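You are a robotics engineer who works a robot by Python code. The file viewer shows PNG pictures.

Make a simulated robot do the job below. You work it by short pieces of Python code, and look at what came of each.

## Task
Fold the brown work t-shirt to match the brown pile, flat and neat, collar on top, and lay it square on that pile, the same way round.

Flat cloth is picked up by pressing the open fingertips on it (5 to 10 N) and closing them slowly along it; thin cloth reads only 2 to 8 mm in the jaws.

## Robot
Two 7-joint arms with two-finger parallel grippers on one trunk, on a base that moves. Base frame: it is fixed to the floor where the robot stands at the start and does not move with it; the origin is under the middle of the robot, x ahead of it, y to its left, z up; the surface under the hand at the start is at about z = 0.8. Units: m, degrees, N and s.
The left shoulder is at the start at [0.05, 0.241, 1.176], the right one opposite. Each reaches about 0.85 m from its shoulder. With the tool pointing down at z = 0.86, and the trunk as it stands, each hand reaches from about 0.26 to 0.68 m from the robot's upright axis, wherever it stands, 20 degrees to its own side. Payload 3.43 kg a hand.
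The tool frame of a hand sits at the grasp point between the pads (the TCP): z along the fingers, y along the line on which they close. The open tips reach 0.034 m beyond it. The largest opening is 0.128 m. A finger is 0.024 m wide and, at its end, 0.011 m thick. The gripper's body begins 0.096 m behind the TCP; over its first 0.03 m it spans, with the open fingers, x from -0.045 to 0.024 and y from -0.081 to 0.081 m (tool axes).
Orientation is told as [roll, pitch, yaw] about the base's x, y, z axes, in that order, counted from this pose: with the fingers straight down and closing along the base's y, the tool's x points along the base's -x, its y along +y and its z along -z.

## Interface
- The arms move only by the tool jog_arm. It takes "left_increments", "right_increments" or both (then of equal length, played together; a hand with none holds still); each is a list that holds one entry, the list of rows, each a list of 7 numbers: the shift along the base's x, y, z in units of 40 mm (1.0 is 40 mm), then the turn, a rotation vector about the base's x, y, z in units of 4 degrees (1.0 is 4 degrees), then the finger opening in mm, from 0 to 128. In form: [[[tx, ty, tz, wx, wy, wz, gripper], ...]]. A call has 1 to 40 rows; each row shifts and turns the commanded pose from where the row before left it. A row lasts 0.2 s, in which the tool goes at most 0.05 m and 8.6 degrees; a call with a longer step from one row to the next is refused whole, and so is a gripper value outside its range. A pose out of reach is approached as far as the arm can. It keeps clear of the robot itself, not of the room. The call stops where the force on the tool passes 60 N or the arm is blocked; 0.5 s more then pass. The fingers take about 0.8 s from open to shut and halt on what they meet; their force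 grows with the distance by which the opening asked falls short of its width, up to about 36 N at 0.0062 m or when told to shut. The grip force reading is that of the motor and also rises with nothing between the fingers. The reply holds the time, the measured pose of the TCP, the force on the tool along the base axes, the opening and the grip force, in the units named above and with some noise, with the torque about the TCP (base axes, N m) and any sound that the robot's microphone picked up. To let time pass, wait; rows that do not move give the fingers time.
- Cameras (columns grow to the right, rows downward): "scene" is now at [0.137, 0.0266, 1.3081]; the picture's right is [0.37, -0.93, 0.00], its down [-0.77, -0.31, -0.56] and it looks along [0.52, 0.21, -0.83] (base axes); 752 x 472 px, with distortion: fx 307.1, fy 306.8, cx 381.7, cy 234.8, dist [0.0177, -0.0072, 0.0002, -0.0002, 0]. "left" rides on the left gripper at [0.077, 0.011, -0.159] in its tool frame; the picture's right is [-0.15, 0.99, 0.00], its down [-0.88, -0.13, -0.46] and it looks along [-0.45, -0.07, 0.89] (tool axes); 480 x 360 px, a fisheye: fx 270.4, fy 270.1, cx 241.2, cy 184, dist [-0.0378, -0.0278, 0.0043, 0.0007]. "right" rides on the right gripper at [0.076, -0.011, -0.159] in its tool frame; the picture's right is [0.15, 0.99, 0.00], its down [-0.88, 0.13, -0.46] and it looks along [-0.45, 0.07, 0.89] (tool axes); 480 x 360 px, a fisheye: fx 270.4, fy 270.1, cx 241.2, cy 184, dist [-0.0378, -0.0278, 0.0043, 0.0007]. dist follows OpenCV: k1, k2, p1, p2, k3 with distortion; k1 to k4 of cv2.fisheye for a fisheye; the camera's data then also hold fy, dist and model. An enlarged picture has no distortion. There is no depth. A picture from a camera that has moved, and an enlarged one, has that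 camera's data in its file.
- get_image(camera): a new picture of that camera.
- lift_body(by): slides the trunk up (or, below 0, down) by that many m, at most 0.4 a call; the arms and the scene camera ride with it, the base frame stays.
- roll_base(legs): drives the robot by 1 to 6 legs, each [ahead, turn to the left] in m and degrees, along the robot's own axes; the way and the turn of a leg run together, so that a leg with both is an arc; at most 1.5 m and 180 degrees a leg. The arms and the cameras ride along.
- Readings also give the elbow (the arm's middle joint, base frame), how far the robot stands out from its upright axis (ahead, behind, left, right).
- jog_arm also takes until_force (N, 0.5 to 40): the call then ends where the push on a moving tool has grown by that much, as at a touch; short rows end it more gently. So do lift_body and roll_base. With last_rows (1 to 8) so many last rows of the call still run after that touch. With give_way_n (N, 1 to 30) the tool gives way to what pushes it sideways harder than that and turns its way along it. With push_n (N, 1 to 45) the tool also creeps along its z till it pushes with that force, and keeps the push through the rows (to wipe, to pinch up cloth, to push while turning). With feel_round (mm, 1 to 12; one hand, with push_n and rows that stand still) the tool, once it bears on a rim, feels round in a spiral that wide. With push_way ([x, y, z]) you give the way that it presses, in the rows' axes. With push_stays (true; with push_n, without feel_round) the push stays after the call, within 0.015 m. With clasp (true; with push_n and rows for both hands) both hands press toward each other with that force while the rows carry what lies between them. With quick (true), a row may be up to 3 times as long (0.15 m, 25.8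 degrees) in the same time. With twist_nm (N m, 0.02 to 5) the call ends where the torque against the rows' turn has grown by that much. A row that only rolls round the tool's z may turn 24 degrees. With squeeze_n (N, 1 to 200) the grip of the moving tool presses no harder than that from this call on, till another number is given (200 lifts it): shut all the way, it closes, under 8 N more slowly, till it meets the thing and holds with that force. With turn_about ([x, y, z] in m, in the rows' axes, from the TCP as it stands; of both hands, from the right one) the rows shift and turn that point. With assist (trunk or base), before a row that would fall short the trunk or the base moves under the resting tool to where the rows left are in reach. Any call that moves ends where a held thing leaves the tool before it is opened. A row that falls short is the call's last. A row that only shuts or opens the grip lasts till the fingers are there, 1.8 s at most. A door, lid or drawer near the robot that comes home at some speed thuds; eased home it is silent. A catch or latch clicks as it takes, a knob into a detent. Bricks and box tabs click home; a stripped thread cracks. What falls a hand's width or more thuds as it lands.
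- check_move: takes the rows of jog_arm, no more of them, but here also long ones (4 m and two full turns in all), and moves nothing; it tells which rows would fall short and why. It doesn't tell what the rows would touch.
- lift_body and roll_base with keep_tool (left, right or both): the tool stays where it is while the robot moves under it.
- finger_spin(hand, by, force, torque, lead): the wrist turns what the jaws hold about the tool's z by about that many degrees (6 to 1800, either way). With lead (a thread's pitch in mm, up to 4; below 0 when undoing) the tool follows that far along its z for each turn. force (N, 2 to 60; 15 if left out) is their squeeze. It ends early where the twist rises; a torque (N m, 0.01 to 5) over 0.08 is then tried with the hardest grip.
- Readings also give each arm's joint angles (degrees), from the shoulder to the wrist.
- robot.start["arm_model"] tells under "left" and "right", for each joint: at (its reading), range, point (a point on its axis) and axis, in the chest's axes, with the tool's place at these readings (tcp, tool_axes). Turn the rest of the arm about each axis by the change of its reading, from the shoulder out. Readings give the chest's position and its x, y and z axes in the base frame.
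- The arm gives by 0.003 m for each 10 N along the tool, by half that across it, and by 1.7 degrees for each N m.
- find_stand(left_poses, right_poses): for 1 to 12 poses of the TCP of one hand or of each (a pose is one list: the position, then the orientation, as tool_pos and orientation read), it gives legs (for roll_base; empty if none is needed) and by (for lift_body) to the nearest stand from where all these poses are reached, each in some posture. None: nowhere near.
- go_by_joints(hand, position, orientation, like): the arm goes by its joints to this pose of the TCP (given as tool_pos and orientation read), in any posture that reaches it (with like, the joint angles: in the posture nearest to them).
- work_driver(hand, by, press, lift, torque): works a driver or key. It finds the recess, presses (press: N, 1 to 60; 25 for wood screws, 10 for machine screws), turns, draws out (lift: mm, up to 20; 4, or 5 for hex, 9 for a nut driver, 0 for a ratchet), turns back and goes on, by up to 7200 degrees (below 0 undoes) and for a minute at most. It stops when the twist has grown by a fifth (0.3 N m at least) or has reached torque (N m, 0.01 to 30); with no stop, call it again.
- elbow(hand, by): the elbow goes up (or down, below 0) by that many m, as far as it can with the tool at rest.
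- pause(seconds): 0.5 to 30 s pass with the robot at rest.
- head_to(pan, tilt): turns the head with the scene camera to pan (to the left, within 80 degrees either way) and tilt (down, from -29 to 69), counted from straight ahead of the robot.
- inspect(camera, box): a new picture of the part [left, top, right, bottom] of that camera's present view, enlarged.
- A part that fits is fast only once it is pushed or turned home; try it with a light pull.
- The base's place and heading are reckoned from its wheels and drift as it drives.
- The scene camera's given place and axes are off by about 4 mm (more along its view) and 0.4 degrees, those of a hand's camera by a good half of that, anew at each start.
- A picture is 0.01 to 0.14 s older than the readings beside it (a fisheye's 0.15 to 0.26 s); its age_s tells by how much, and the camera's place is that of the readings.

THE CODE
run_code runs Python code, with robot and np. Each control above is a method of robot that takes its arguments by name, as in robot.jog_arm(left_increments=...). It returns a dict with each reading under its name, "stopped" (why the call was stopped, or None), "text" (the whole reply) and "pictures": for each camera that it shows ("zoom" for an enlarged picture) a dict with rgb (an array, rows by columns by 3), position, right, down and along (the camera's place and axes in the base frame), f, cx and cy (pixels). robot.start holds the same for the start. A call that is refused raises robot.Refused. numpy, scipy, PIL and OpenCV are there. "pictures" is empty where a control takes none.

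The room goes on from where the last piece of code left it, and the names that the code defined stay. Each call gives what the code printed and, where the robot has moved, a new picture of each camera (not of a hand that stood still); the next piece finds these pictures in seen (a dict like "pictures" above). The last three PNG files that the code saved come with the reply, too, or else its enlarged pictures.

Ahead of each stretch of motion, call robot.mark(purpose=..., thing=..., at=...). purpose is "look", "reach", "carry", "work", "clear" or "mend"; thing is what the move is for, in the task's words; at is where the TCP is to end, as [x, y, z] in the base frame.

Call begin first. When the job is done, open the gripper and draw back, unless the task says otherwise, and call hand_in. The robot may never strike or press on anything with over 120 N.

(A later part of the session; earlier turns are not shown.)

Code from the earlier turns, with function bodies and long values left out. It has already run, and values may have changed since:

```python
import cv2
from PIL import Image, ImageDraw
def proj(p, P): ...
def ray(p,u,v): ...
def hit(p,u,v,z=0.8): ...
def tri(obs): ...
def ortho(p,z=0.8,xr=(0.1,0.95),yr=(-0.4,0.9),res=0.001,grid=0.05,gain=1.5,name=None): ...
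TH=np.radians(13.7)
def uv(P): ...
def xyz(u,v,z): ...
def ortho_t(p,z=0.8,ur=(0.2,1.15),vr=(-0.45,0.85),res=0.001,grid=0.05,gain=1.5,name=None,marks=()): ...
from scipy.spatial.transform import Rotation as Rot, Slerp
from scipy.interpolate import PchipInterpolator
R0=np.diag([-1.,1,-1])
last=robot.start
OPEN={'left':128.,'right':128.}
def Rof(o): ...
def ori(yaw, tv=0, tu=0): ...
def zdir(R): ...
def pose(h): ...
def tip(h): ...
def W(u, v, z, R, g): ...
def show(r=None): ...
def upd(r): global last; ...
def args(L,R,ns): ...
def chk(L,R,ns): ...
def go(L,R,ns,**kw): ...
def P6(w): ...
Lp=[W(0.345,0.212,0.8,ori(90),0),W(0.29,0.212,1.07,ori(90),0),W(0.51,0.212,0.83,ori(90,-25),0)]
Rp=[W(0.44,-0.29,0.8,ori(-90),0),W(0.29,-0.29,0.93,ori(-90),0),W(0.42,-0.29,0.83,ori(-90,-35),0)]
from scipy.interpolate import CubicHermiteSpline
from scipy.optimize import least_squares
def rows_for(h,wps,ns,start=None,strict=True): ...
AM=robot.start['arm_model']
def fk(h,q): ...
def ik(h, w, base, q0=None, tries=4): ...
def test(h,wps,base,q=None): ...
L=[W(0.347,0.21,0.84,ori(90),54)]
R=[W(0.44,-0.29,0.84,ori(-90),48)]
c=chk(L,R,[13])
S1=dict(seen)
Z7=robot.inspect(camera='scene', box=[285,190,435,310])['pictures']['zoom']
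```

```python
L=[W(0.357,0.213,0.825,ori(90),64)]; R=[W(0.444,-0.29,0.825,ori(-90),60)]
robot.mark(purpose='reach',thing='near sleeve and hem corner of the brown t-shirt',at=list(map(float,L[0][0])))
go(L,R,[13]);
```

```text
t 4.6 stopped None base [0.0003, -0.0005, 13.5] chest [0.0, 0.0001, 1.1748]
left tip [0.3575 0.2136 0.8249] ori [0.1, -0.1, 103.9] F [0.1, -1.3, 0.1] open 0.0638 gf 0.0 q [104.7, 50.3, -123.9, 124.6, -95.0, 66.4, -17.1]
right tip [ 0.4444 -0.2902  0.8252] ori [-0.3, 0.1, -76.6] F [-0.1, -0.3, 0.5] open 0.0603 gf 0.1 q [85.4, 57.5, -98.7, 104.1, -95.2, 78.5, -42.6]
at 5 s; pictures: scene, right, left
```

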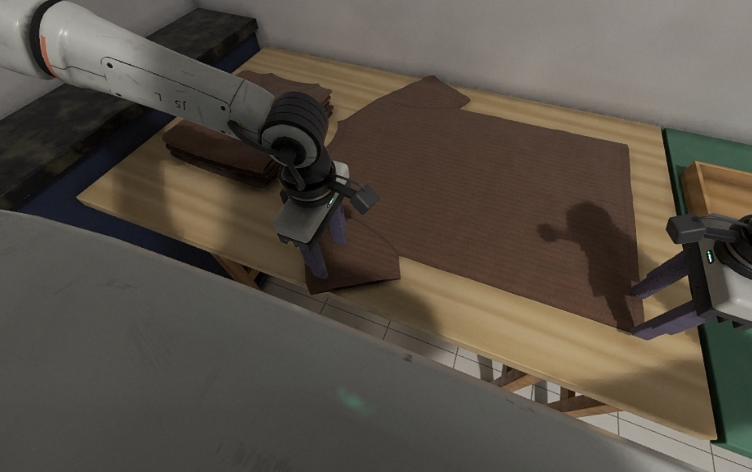

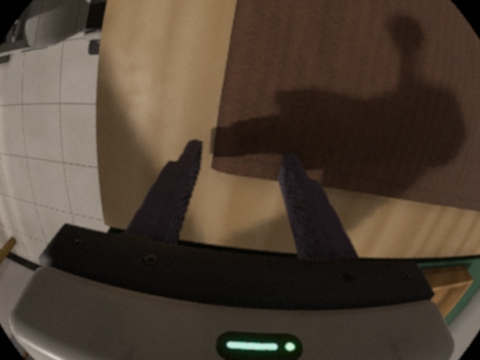

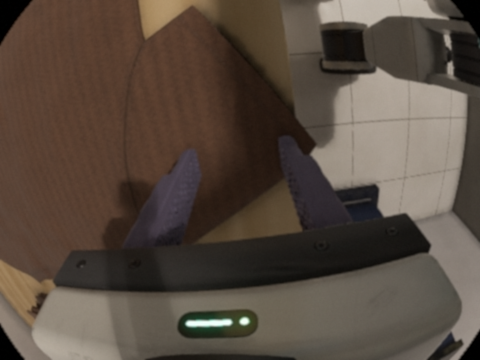

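```python
S2=dict(seen)
ortho_t(S2['scene'],z=0.802,name='t_scene.png')
ortho_t(S2['right'],z=0.802,ur=(0.28,0.6),vr=(-0.42,-0.1),res=0.0005,grid=0.02,name='t_right.png',marks=[(0.414,-0.29),(0.474,-0.29)])
ortho_t(S2['left'],z=0.802,ur=(0.24,0.56),vr=(0.04,0.36),res=0.0005,grid=0.02,name='t_left.png',marks=[(0.325,0.213),(0.389,0.213)])
print(tri([(S2['right'],212,168),(S1['scene'],643,335)]), tri([(S2['left'],193,7),(S1['scene'],400,278)]))
```

```text
(array([ 0.4833, -0.1957,  0.815 ]), [0.0008818568689927133, 0.0008818568689927344]) (array([0.3464, 0.1745, 0.8074]), [0.0010145180866744723, 0.0010145180866744763])
at 5 s; pictures: t_scene.png, t_right.png, t_left.png
```

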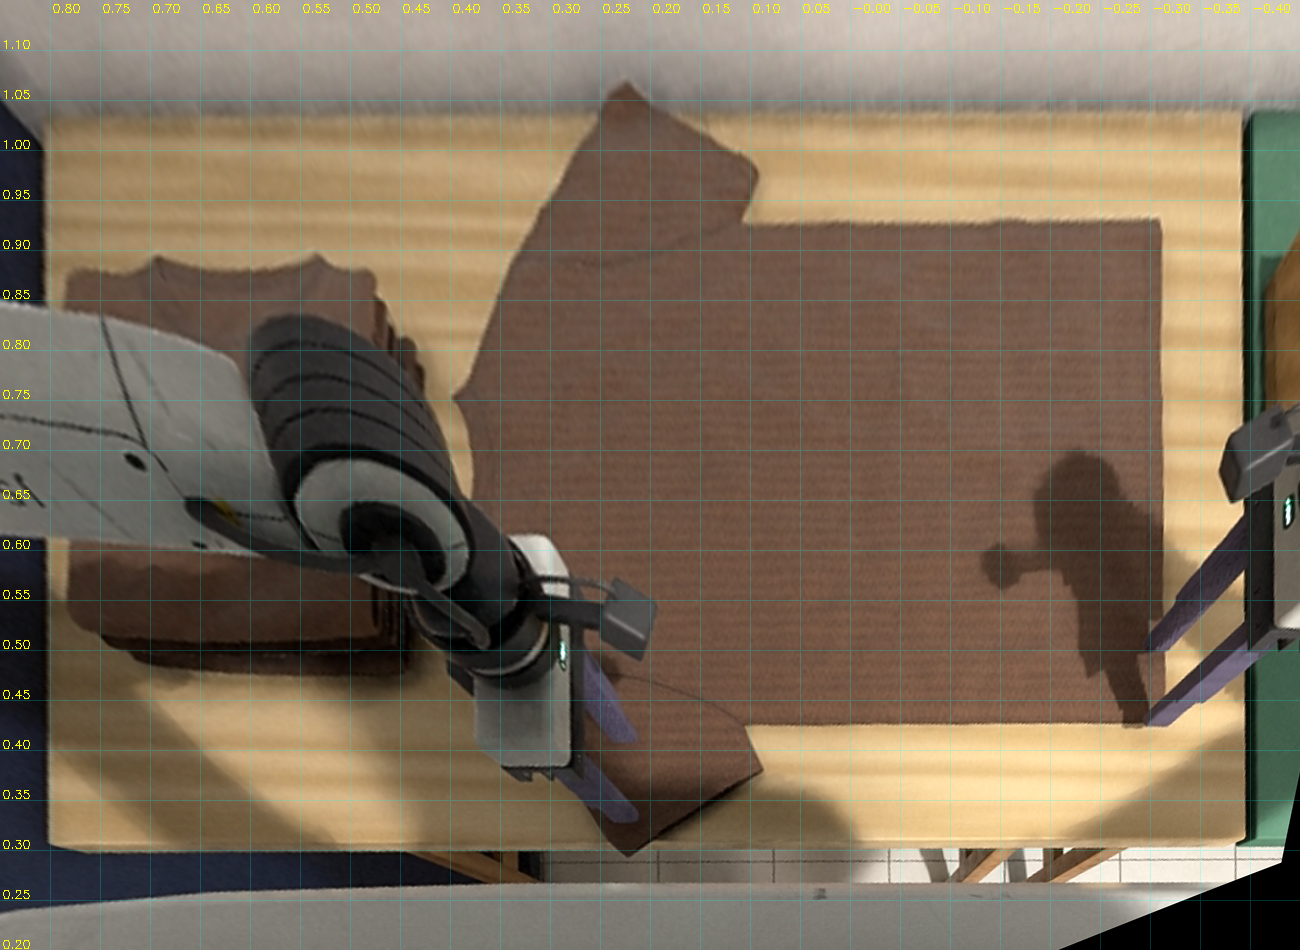

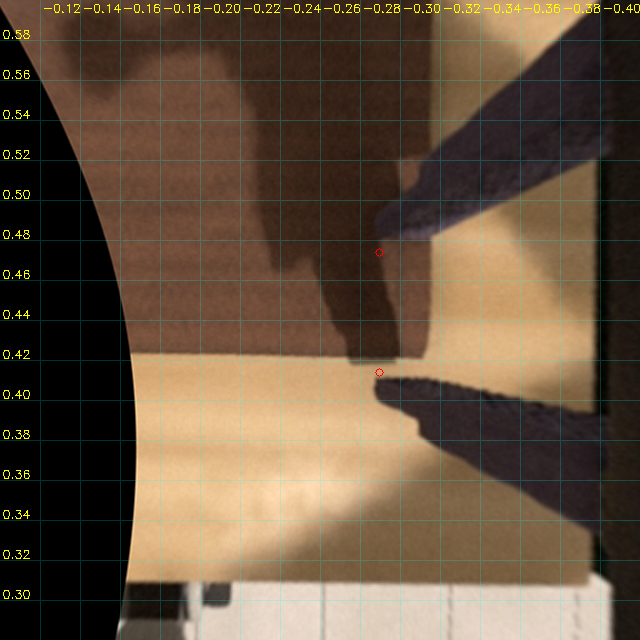

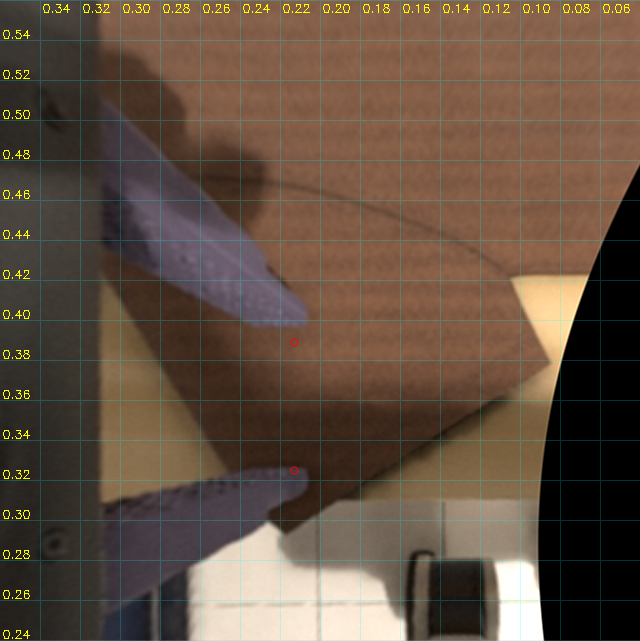

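```python
L=[W(0.357,0.213,0.811,ori(90),64)]; R=[W(0.444,-0.29,0.811,ori(-90),60)]
robot.mark(purpose='reach',thing='near sleeve and hem corner of the brown t-shirt',at=list(map(float,W(0.357,0.213,0.802,ori(90),64)[0])))
go(L,R,[2]);
def still(h,gs): return [[[0,0,0,0,0,0,float(g)] for g in gs]]
r=upd(robot.jog_arm(left_increments=still('left',[64]*3),right_increments=still('right',[60]*3),push_n=7)); print(r['text'][:600])
```

```text
t 5.5 stopped None base [0.0002, -0.0005, 13.5] chest [-0.0001, 0.0001, 1.1748]
left tip [0.3561 0.2121 0.811 ] ori [0.0, 0.3, 103.7] F [1.4, -1.4, 0.4] open 0.0638 gf 0.0 q [102.6, 50.0, -124.5, 124.2, -97.3, 64.7, -16.6]
right tip [ 0.443  -0.2901  0.8103] ori [0.4, -0.2, -76.0] F [0.5, 1.1, 0.1] open 0.0603 gf 0.0 q [83.8, 57.4, -99.4, 104.4, -97.5, 76.6, -42.2]
t 6.4 stopped None base [0.0002, -0.0005, 13.5] chest [0.0, 0.0001, 1.1748]
left tip [0.3563 0.2126 0.805 ] ori [0.0, 0.3, 103.7] F [0.6, -2.1, 1.0] open 0.0638 gf 0.1 q [101.8, 49.8, -124.8, 123.8, -98.2, 64.2, -16.4]
right tip [ 0.4441 -0.2894  0.8026] ori [0.4, -0.2, -76.0] F [-1.0, -0.1, 1.3] open 0.0603 gf 0.1 q [82.9, 57.0, -99.7, 103.7, -98.1, 75.7, -42.2]
time: 6.4
left_tool_pos: [0.2958, 0.2911, 0.839]
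left_orientation: [0.0, 0.3, 103.7]
left_ft_force: [0.6, -2.1, 1.0]
left_mean force: [1.14, -1.62, 0.94]
left_ft_torque: [0.33, 0.15, -0.13]
left_opening: 0.0638
left_grasp_force: 0.1
left_joint angles: [101.8, 49.8, -124.8, 123.8, -98.2, 64.2, -16.4]
left_elbow: [0.143, 0.515, 1.207]
right_tool_pos: [0.4997, -0.1759, 0.8366]
right_orientation: [0.4, -0.2, -76.0]
right_ft_force: [-1.0, -0.1, 1.3]
right_mean force: [-0.02, 0.79, 0.26]
right_ft_torque: [0.12, -0.19, 0.19]
right_opening: 0.0603
right_grasp_force: 0.1
right_joint angles: [82.9, 57.0
at 6 s; pictures: scene, right, left
```

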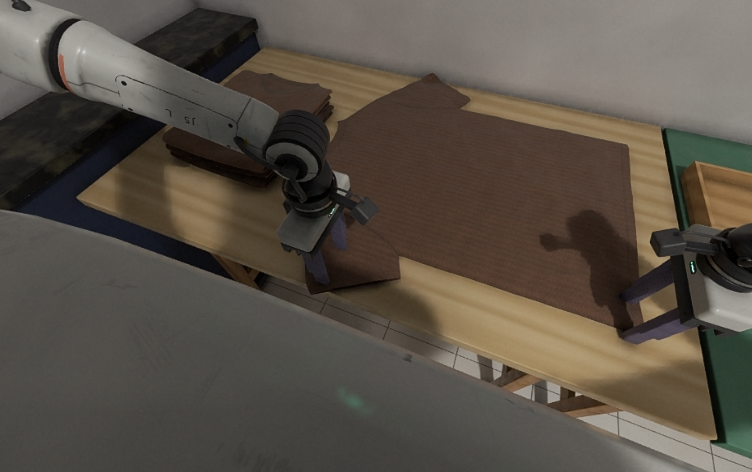

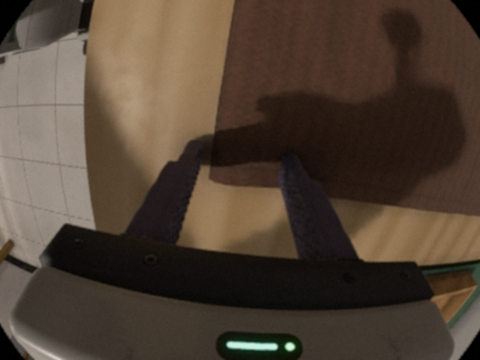

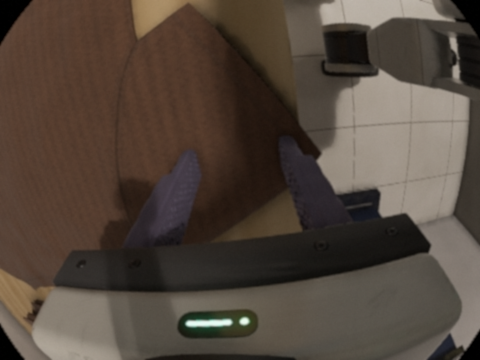

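```python
r=upd(robot.jog_arm(left_increments=still('left',[64]*6),right_increments=still('right',[60]*6),push_n=7)); print(r['left_mean force'],r['right_mean force'])
```

```text
t 7.7 stopped None base [0.0002, -0.0005, 13.5] chest [-0.0008, -0.0001, 1.1748]
left tip [0.3561 0.2124 0.8023] ori [0.0, 0.3, 103.7] F [-0.2, -1.4, 5.5] open 0.0638 gf 0.0 q [101.3, 49.6, -124.9, 123.5, -98.6, 63.9, -16.4]
right tip [ 0.4441 -0.2894  0.8015] ori [0.9, -0.2, -76.0] F [-1.8, -0.2, 7.2] open 0.0601 gf 0.0 q [82.7, 57.1, -99.7, 104.0, -98.7, 75.3, -42.0]
[0.19, -1.59, 4.48] [-1.32, -0.04, 5.68]
at 8 s; pictures: scene
```

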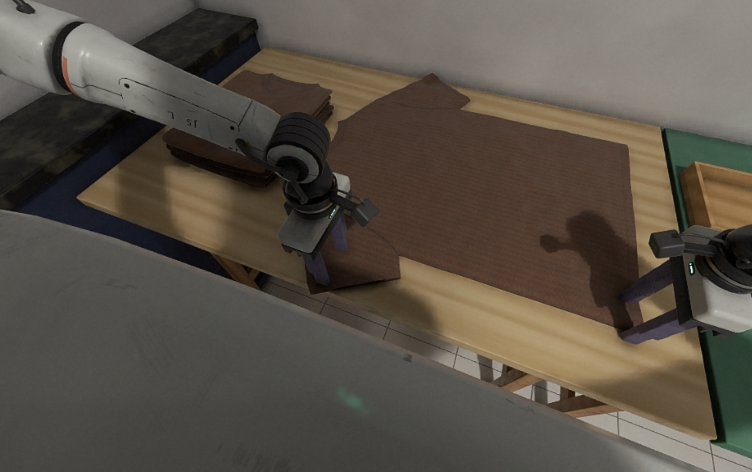

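```python
robot.mark(purpose='work',thing='pinch the near side of the brown t-shirt',at=list(map(float,last['left_tool_pos'])))
def closing(g0,n=12): return list(np.linspace(g0,0,n+1)[1:])+[0,0]
r=upd(robot.jog_arm(left_increments=still('left',closing(64)),right_increments=still('right',closing(60)),push_n=7))
OPEN['left']=OPEN['right']=0
a=robot.inspect(camera='left', box=[150,70,330,205]); b=robot.inspect(camera='right', box=[150,70,330,205])
```

```text
t 23.1 stopped None base [0.0002, -0.0005, 13.5] chest [-0.0007, -0.0001, 1.1748]
left tip [0.3568 0.212  0.8023] ori [-0.5, 0.2, 103.6] F [0.4, -0.2, 7.2] open 0.0038 gf 36.5 q [101.0, 49.7, -124.5, 123.8, -99.4, 64.1, -15.8]
right tip [ 0.4446 -0.2887  0.802 ] ori [0.7, -0.2, -75.9] F [-1.2, 0.8, 6.7] open 0.0048 gf 7.9 q [82.6, 56.9, -99.4, 103.7, -98.4, 75.6, -42.2]
at 24 s; pictures: scene, right, left, 022_zoom.png, 023_zoom.png
```

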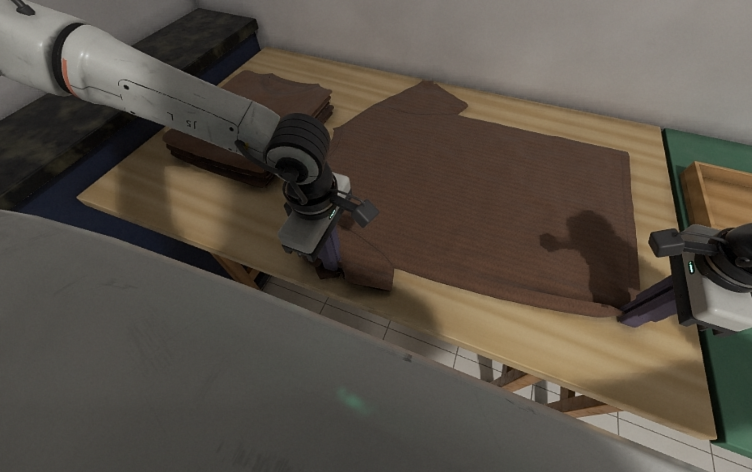

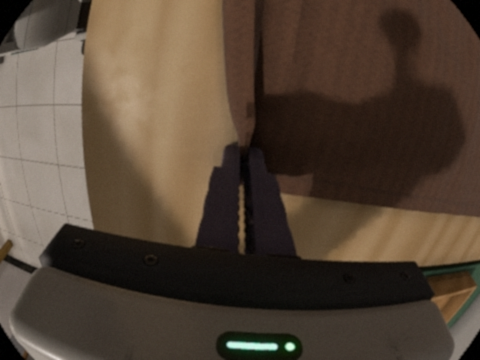

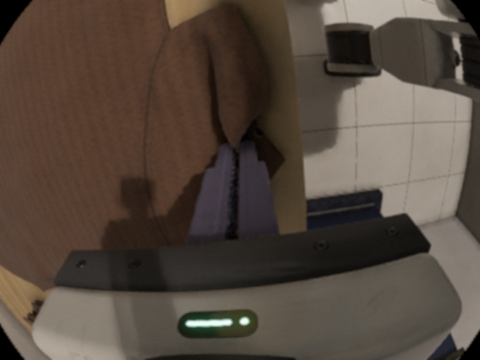

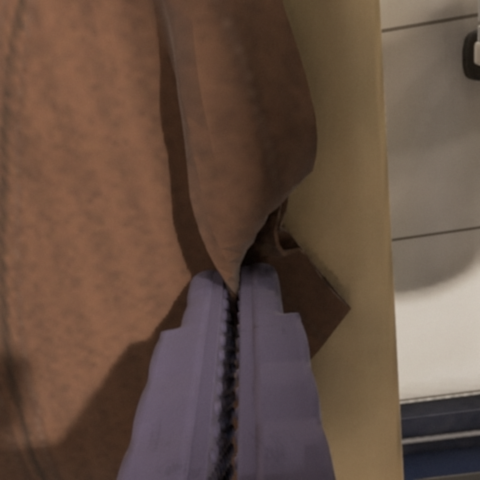

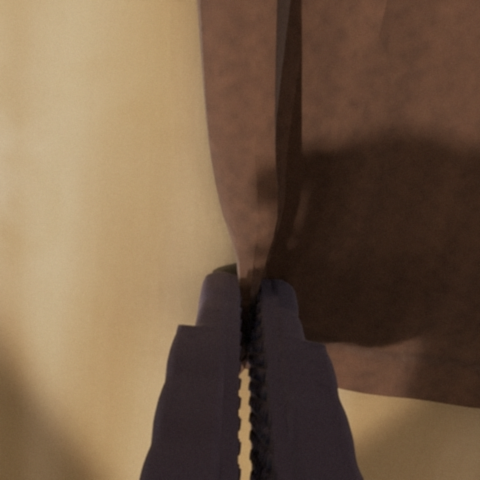

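```python
L=[W(0.345,0.212,0.845,ori(90),0),W(0.31,0.212,0.92,ori(90),0)]; R=[W(0.43,-0.289,0.83,ori(-90),0),W(0.36,-0.289,0.86,ori(-90),0)]
robot.mark(purpose='work',thing='draw the brown t-shirt nearer and fold its near side in',at=list(map(float,L[-1][0])))
go(L,R,[4,6]);
S=robot.get_image(camera='scene')['pictures']['scene']; ortho_t(S,z=0.805,name='t_scene.png');
```

```text
t 26.1 stopped None base [0.0002, -0.0005, 13.5] chest [-0.0001, -0.0, 1.1748]
left tip [0.309  0.2124 0.9175] ori [0.6, -0.2, 103.7] F [2.2, -1.8, 0.0] open 0.0038 gf 35.7 q [116.9, 56.8, -116.4, 136.5, -81.8, 77.7, -14.5]
right tip [ 0.359  -0.2905  0.8565] ori [-0.4, -0.1, -76.4] F [-0.8, 0.9, 0.6] open 0.0046 gf 6.8 q [87.0, 69.3, -96.6, 124.7, -96.0, 83.2, -34.2]
at 27 s; pictures: scene, right, left, t_scene.png
```

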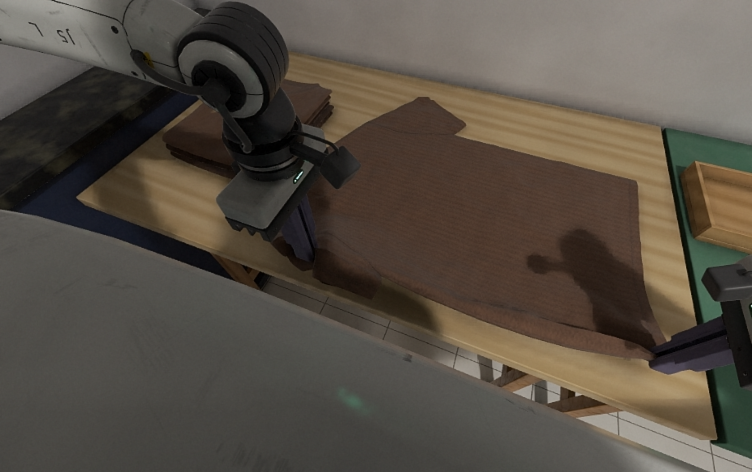

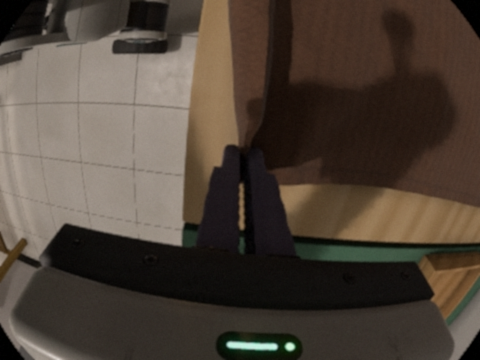

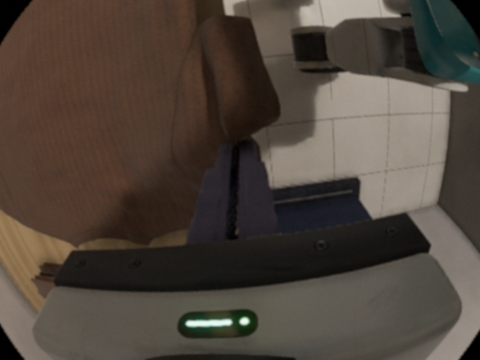

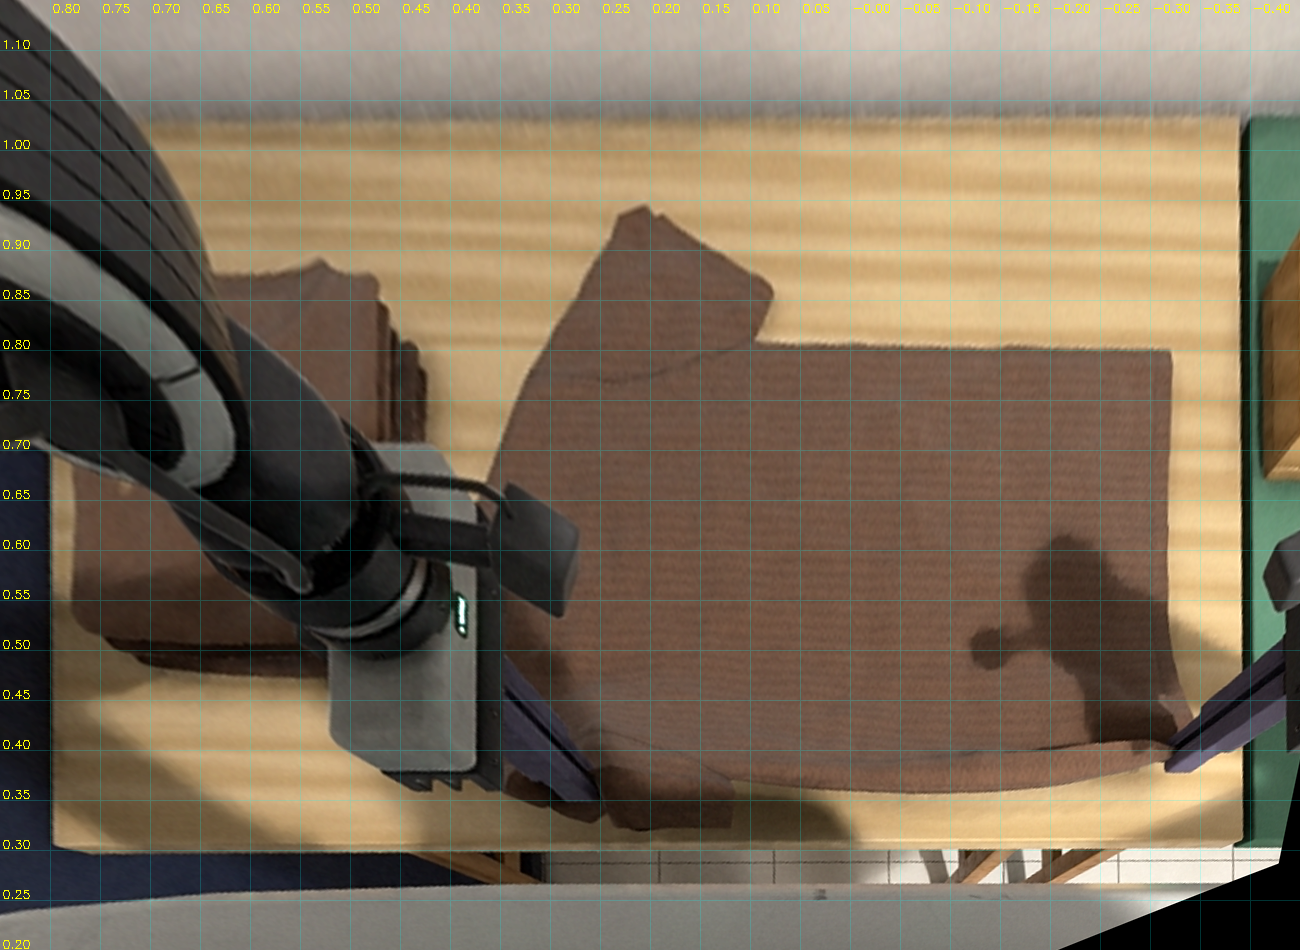

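```python
L=[W(0.29,0.209,1.007,ori(90),0),W(0.33,0.21,0.99,ori(90,-4),0),W(0.385,0.211,0.965,ori(90,-10),0)]
R=[W(0.306,-0.285,0.887,ori(-90),0),W(0.335,-0.286,0.888,ori(-90,-5),0),W(0.37,-0.288,0.882,ori(-90,-15),0)]
c=chk(L,R,[6,3,3])
if 'every row is in reach' in c['text']:
    robot.mark(purpose='work',thing='draw the brown t-shirt nearer and fold its near side in',at=list(map(float,L[-1][0])))
    go(L,R,[6,3,3]);
    S=robot.get_image(camera='scene')['pictures']['scene']; ortho_t(S,z=0.805,name='t_scene.png');
```

```text
every row is in reach
t 29.7 stopped None base [0.0002, -0.0005, 13.5] chest [-0.0, -0.0001, 1.176]
left tip [0.3854 0.2111 0.9649] ori [9.7, 0.0, 103.5] F [1.0, -1.3, 0.1] open 0.0038 gf 35.9 q [115.2, 46.9, -111.3, 109.3, -66.4, 87.6, -32.7]
right tip [ 0.3697 -0.2879  0.8815] ori [-14.9, 0.3, -76.4] F [-0.8, 0.9, 1.4] open 0.0046 gf 6.8 q [89.7, 59.3, -95.7, 107.3, -80.7, 94.1, -42.0]
at 30 s; pictures: scene, right, left, t_scene.png
```

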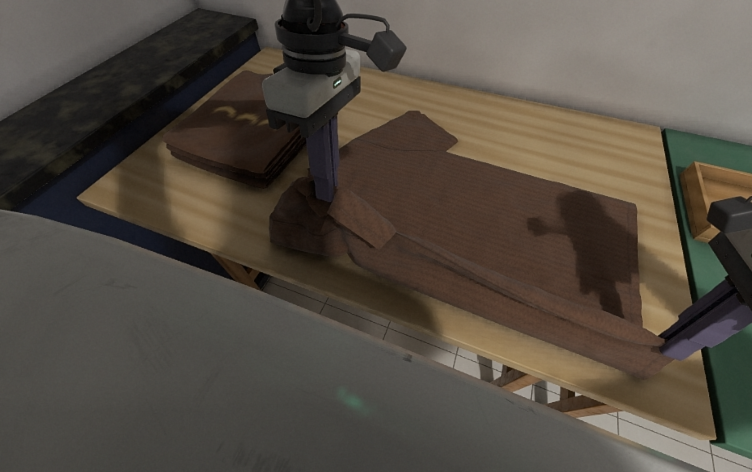

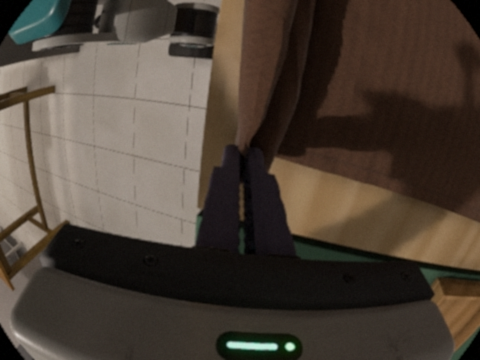

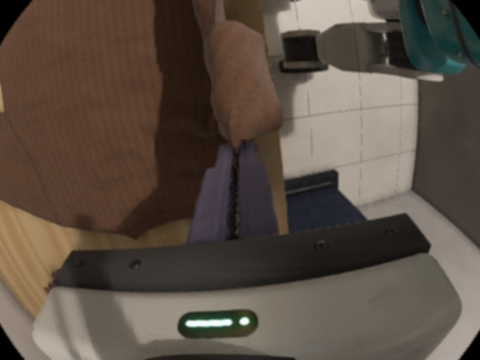

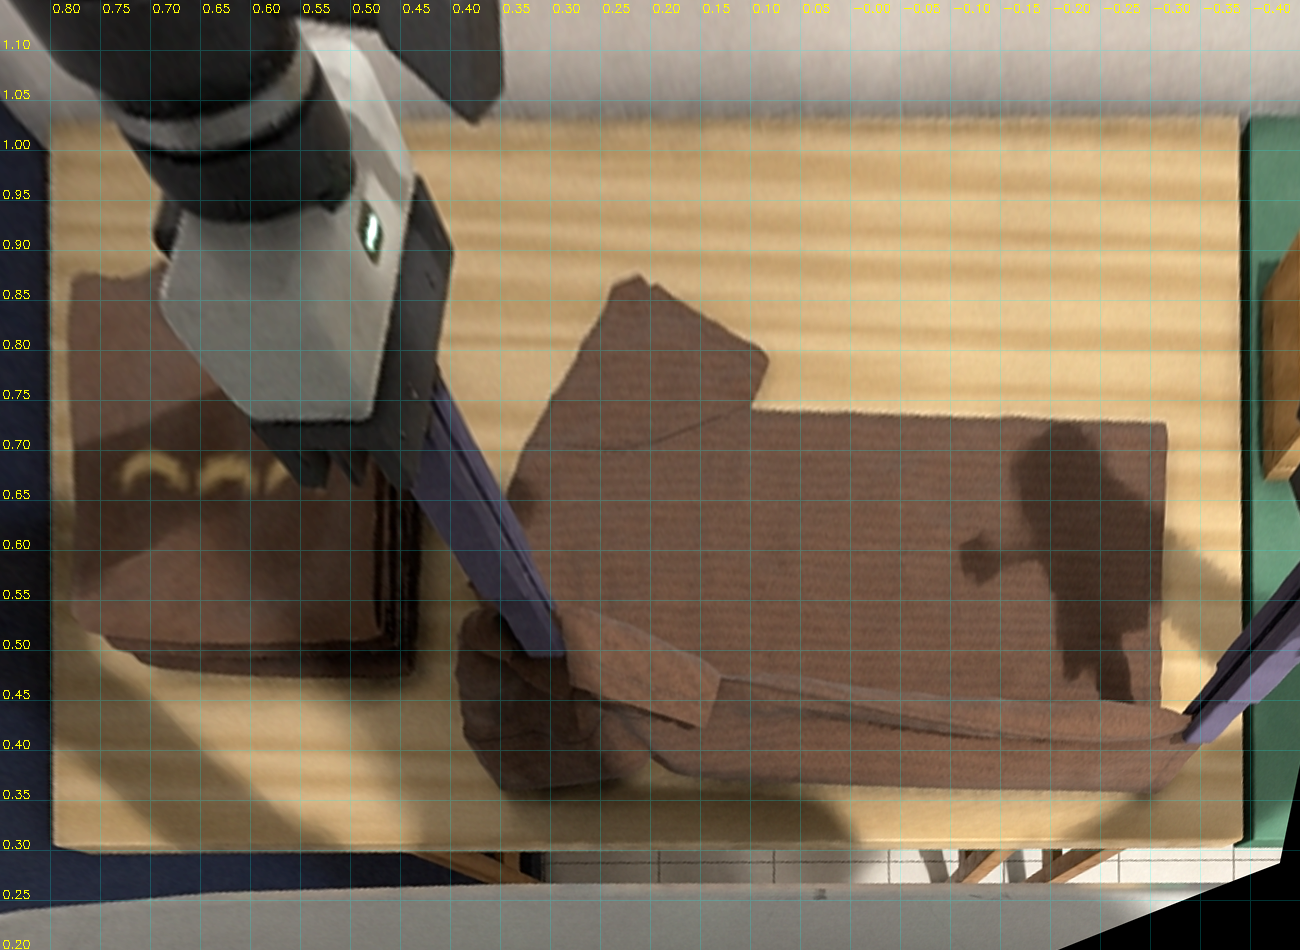

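```python
a=robot.inspect(camera='scene', box=[250,150,450,290]); b=robot.inspect(camera='scene', box=[480,250,720,400])
```

```text
at 31 s; pictures: 032_zoom.png, 033_zoom.png
```

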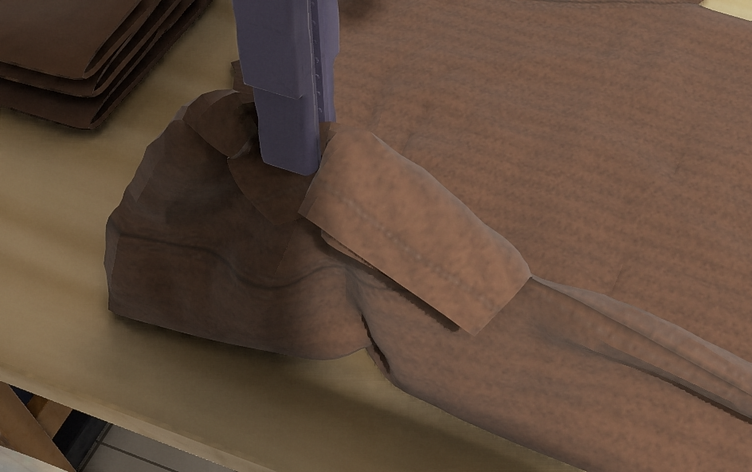

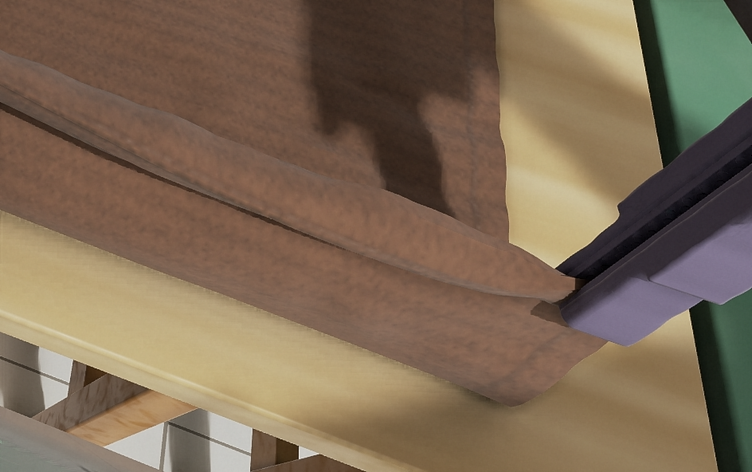

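```python
L=[W(0.45,0.212,0.92,ori(90,-18),0),W(0.503,0.213,0.845,ori(90,-24),0)]
R=[W(0.392,-0.289,0.866,ori(-90,-26),0),W(0.406,-0.29,0.838,ori(-90,-36),0)]
c=chk(L,R,[4,5])
if 'every row is in reach' in c['text']:
    robot.mark(purpose='work',thing='fold the near side of the brown t-shirt in',at=list(map(float,L[-1][0])))
    go(L,R,[4,5]);
    S=robot.get_image(camera='scene')['pictures']['scene']; ortho_t(S,z=0.81,name='t_scene.png');
    a=robot.inspect(camera='scene', box=[270,140,470,280]); b=robot.inspect(camera='scene', box=[480,240,720,390])
    Image.fromarray(a['pictures']['zoom']['rgb']).save('a.png'); Image.fromarray(b['pictures']['zoom']['rgb']).save('b.png')
```

```text
every row is in reach
t 33.3 stopped None base [0.0002, -0.0005, 13.5] chest [-0.0002, 0.0, 1.176]
left tip [0.5027 0.213  0.8452] ori [23.8, 0.0, 104.0] F [2.1, -2.0, 0.7] open 0.0038 gf 35.9 q [91.2, 20.4, -113.5, 50.7, -63.1, 94.3, -63.1]
right tip [ 0.4059 -0.2893  0.8379] ori [-36.0, 0.1, -76.3] F [-2.1, 0.2, 0.1] open 0.0044 gf 6.7 q [81.7, 37.7, -98.8, 66.9, -73.0, 106.2, -60.2]
at 34 s; pictures: scene, right, left, t_scene.png, a.png, b.png
```

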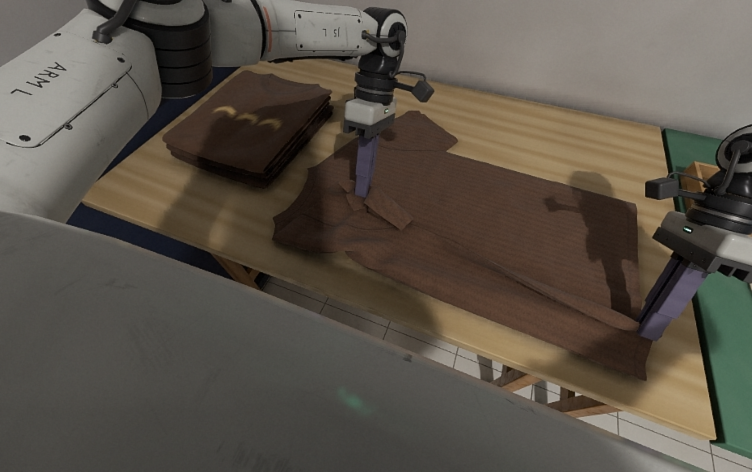

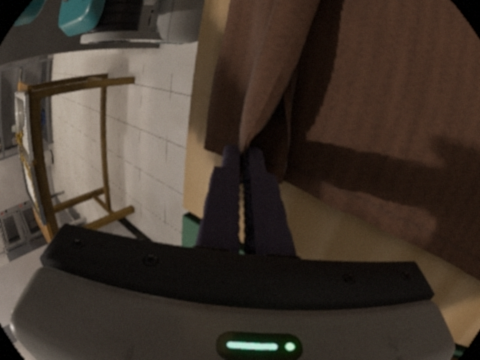

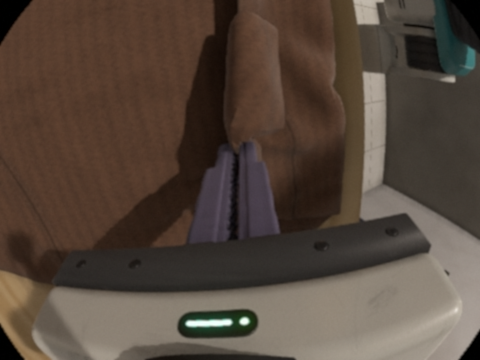

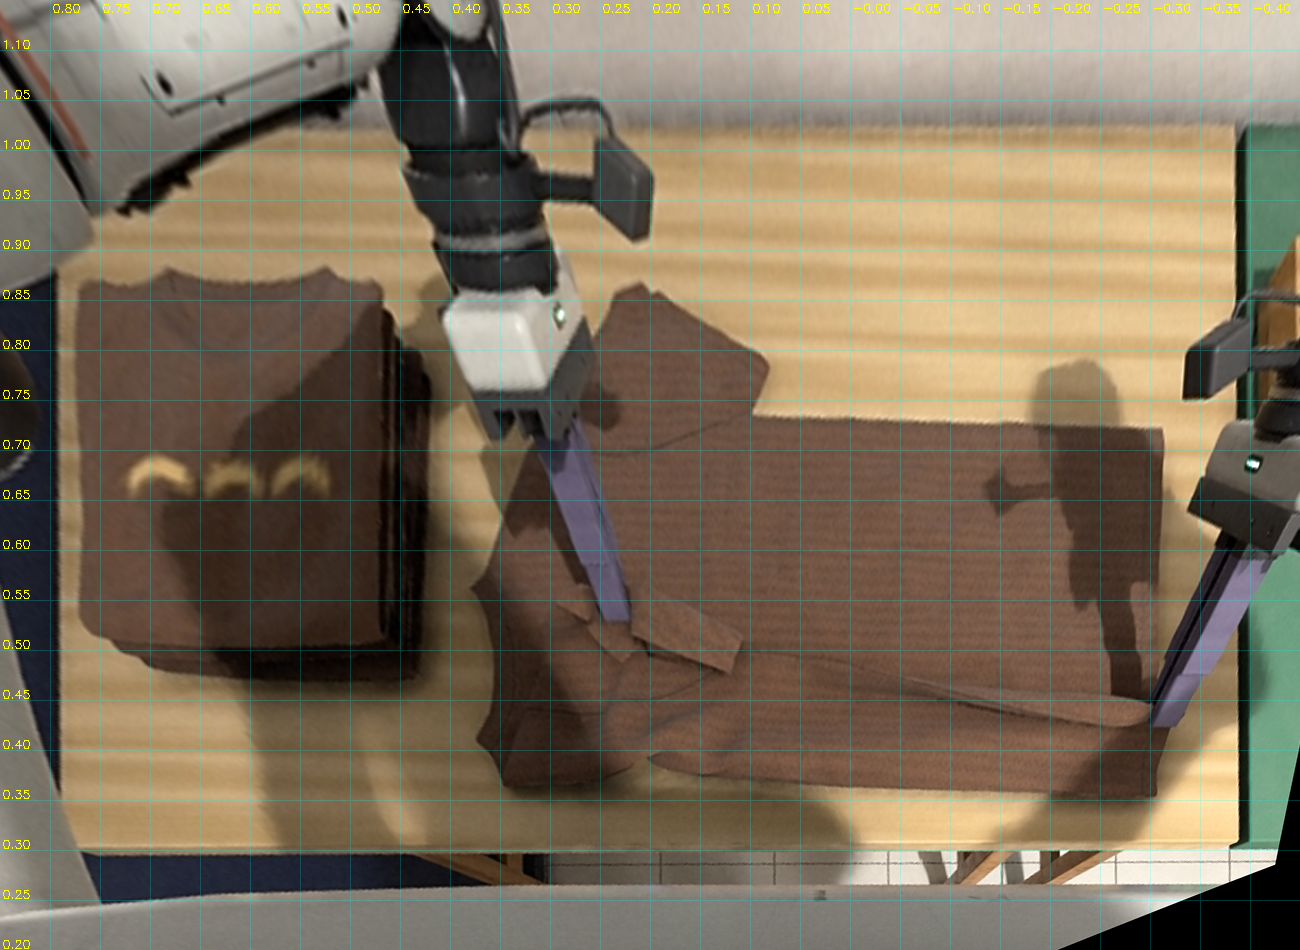

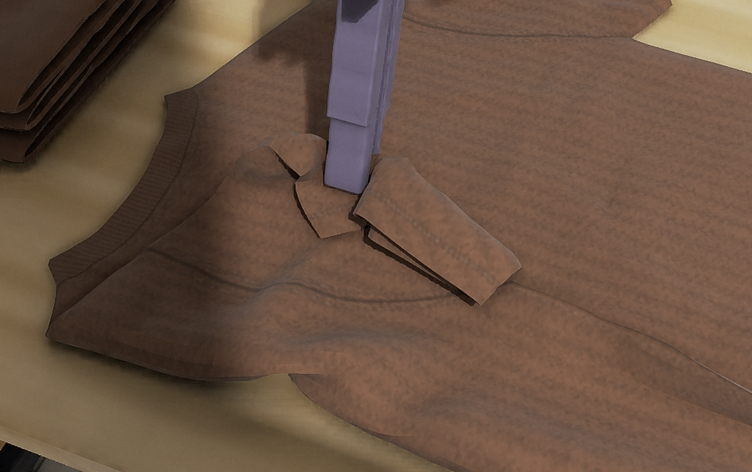

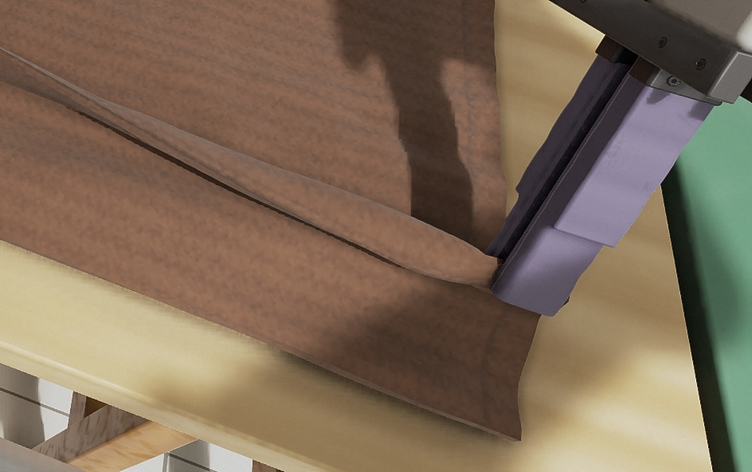

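```python
L=[W(0.478,0.213,0.835,ori(90,-27),0)]
R=[W(0.391,-0.29,0.830,ori(-90,-38),0)]
robot.mark(purpose='work',thing='fold the near side of the brown t-shirt in',at=list(map(float,L[-1][0])))
go(L,R,[4]);
def look(z=0.81,boxes=(),ur=(0.25,0.95),vr=(-0.42,0.82),res=0.001):
    global S
    S=robot.get_image(camera='scene')['pictures']['scene']; ortho_t(S,z=z,ur=ur,vr=vr,res=res,name='t_scene.png')
    out=[]
    for i,b in enumerate(boxes):
        z_=robot.inspect(camera='scene',box=list(b))['pictures']['zoom']; Image.fromarray(z_['rgb']).save('z%d.png'%i); out.append(z_)
    return out
look(boxes=[(270,140,470,280),(480,240,720,390)]);
```

```text
t 35.0 stopped None base [0.0002, -0.0005, 13.5] chest [-0.0, 0.0, 1.176]
left tip [0.4782 0.2128 0.8347] ori [27.4, 0.3, 103.7] F [1.8, -2.0, 0.2] open 0.0038 gf 35.7 q [89.9, 21.9, -113.5, 53.9, -62.2, 95.0, -62.0]
right tip [ 0.3914 -0.2907  0.8303] ori [-37.9, -0.2, -76.3] F [-1.0, 1.5, -0.4] open 0.0044 gf 6.4 q [80.5, 38.5, -99.2, 68.5, -72.6, 106.2, -59.4]
at 36 s; pictures: scene, right, left, t_scene.png, z0.png, z1.png
```

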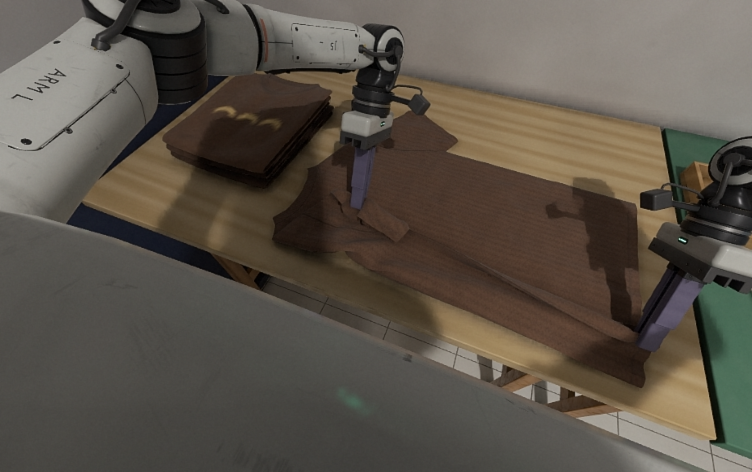

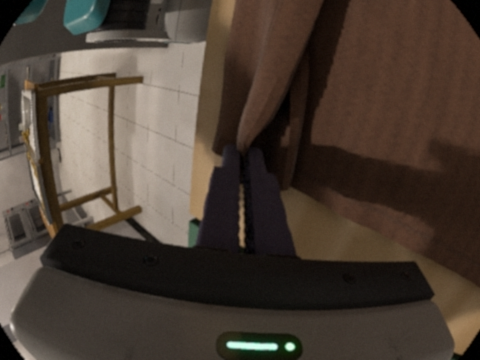

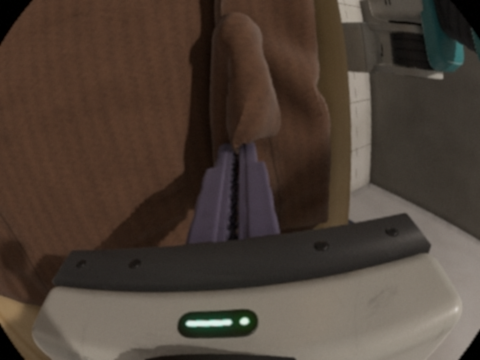

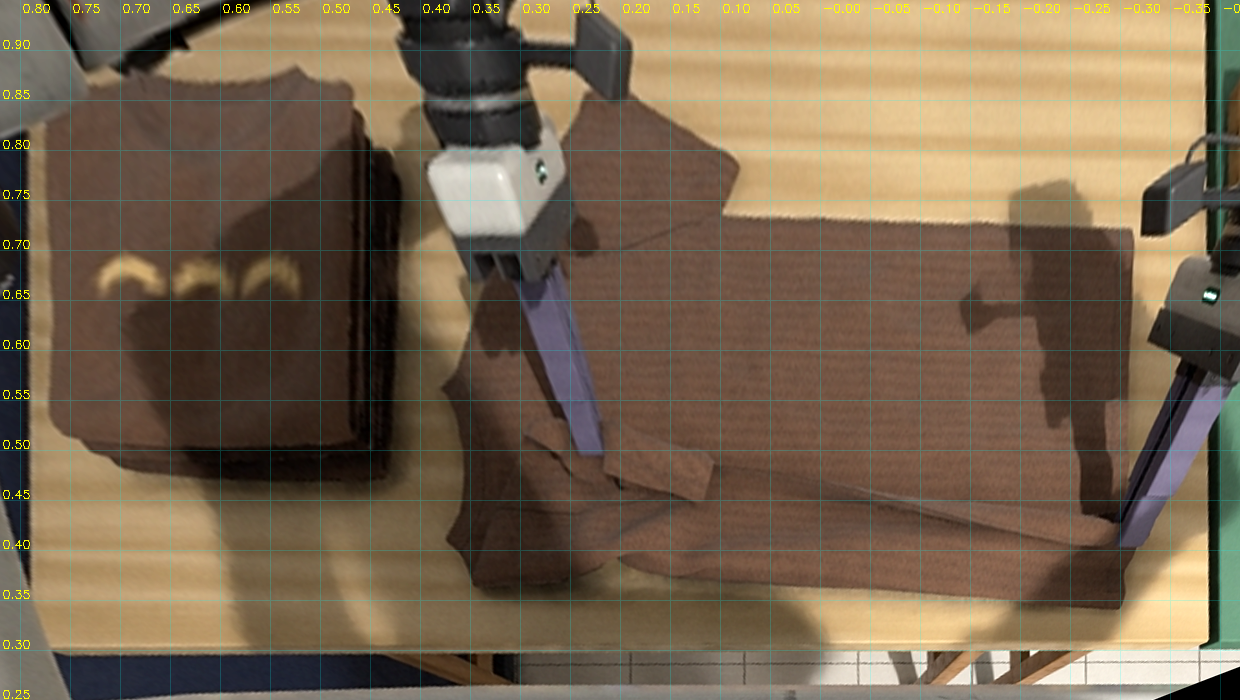

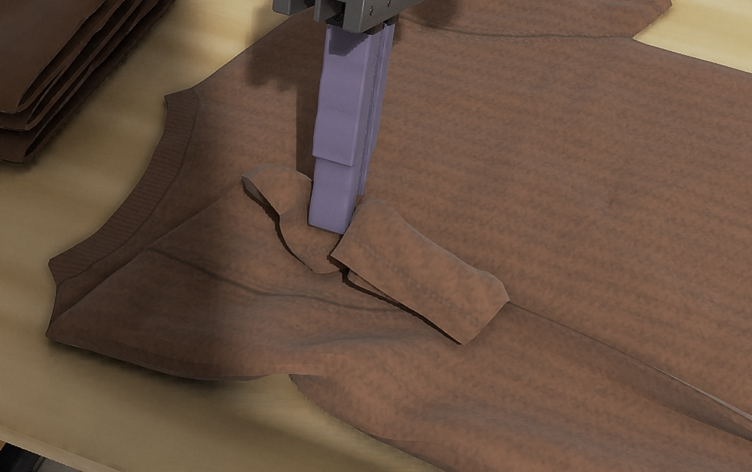

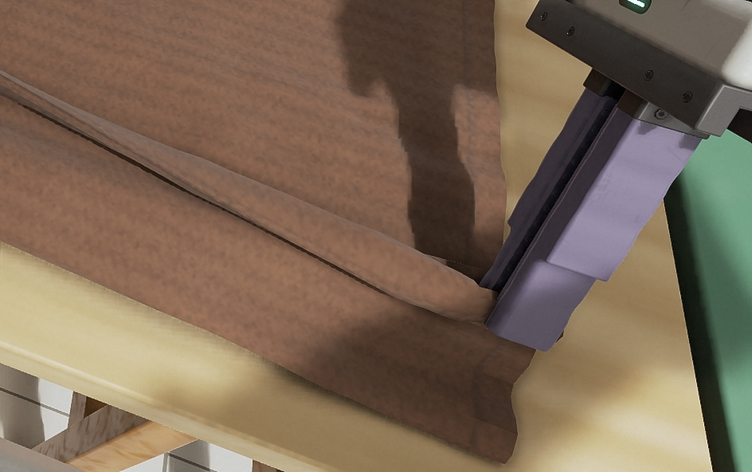

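```python
robot.mark(purpose='clear',thing='let go of the near flap and smooth its edge',at=list(map(float,W(0.60,0.213,0.83,ori(90,-5),30)[0])))
L=[W(0.478,0.213,0.835,ori(90,-27),26),W(0.53,0.21,0.828,ori(90,-17),26),W(0.595,0.205,0.826,ori(90,-5),26)]
R=[W(0.391,-0.29,0.830,ori(-90,-38),26),W(0.435,-0.288,0.826,ori(-90,-28),26),W(0.49,-0.286,0.823,ori(-90,-15),26)]
a=args(L,R,[1,5,5])
for k in a: a[k][0][0]=[0,0,0,0,0,0,26.]
print(robot.check_move(**a)['text'])
upd(robot.jog_arm(**a)); OPEN['left']=OPEN['right']=26
look(boxes=[(270,120,470,280),(480,240,720,390)]);
```

```text
every row is in reach
t 39.0 stopped None base [0.0002, -0.0005, 13.5] chest [-0.0, 0.0001, 1.1744]
left tip [0.595  0.2052 0.8258] ori [5.3, 0.2, 103.6] F [2.0, -0.6, 0.8] open 0.0258 gf 0.0 q [91.2, 17.6, -114.2, 46.6, -69.7, 78.5, -64.5]
right tip [ 0.4905 -0.2867  0.8241] ori [-15.1, -0.1, -76.3] F [0.6, 0.8, 0.3] open 0.0254 gf 0.1 q [84.6, 39.3, -98.0, 70.7, -82.4, 90.8, -59.2]
at 39 s; pictures: scene, right, left, t_scene.png, z0.png, z1.png
```

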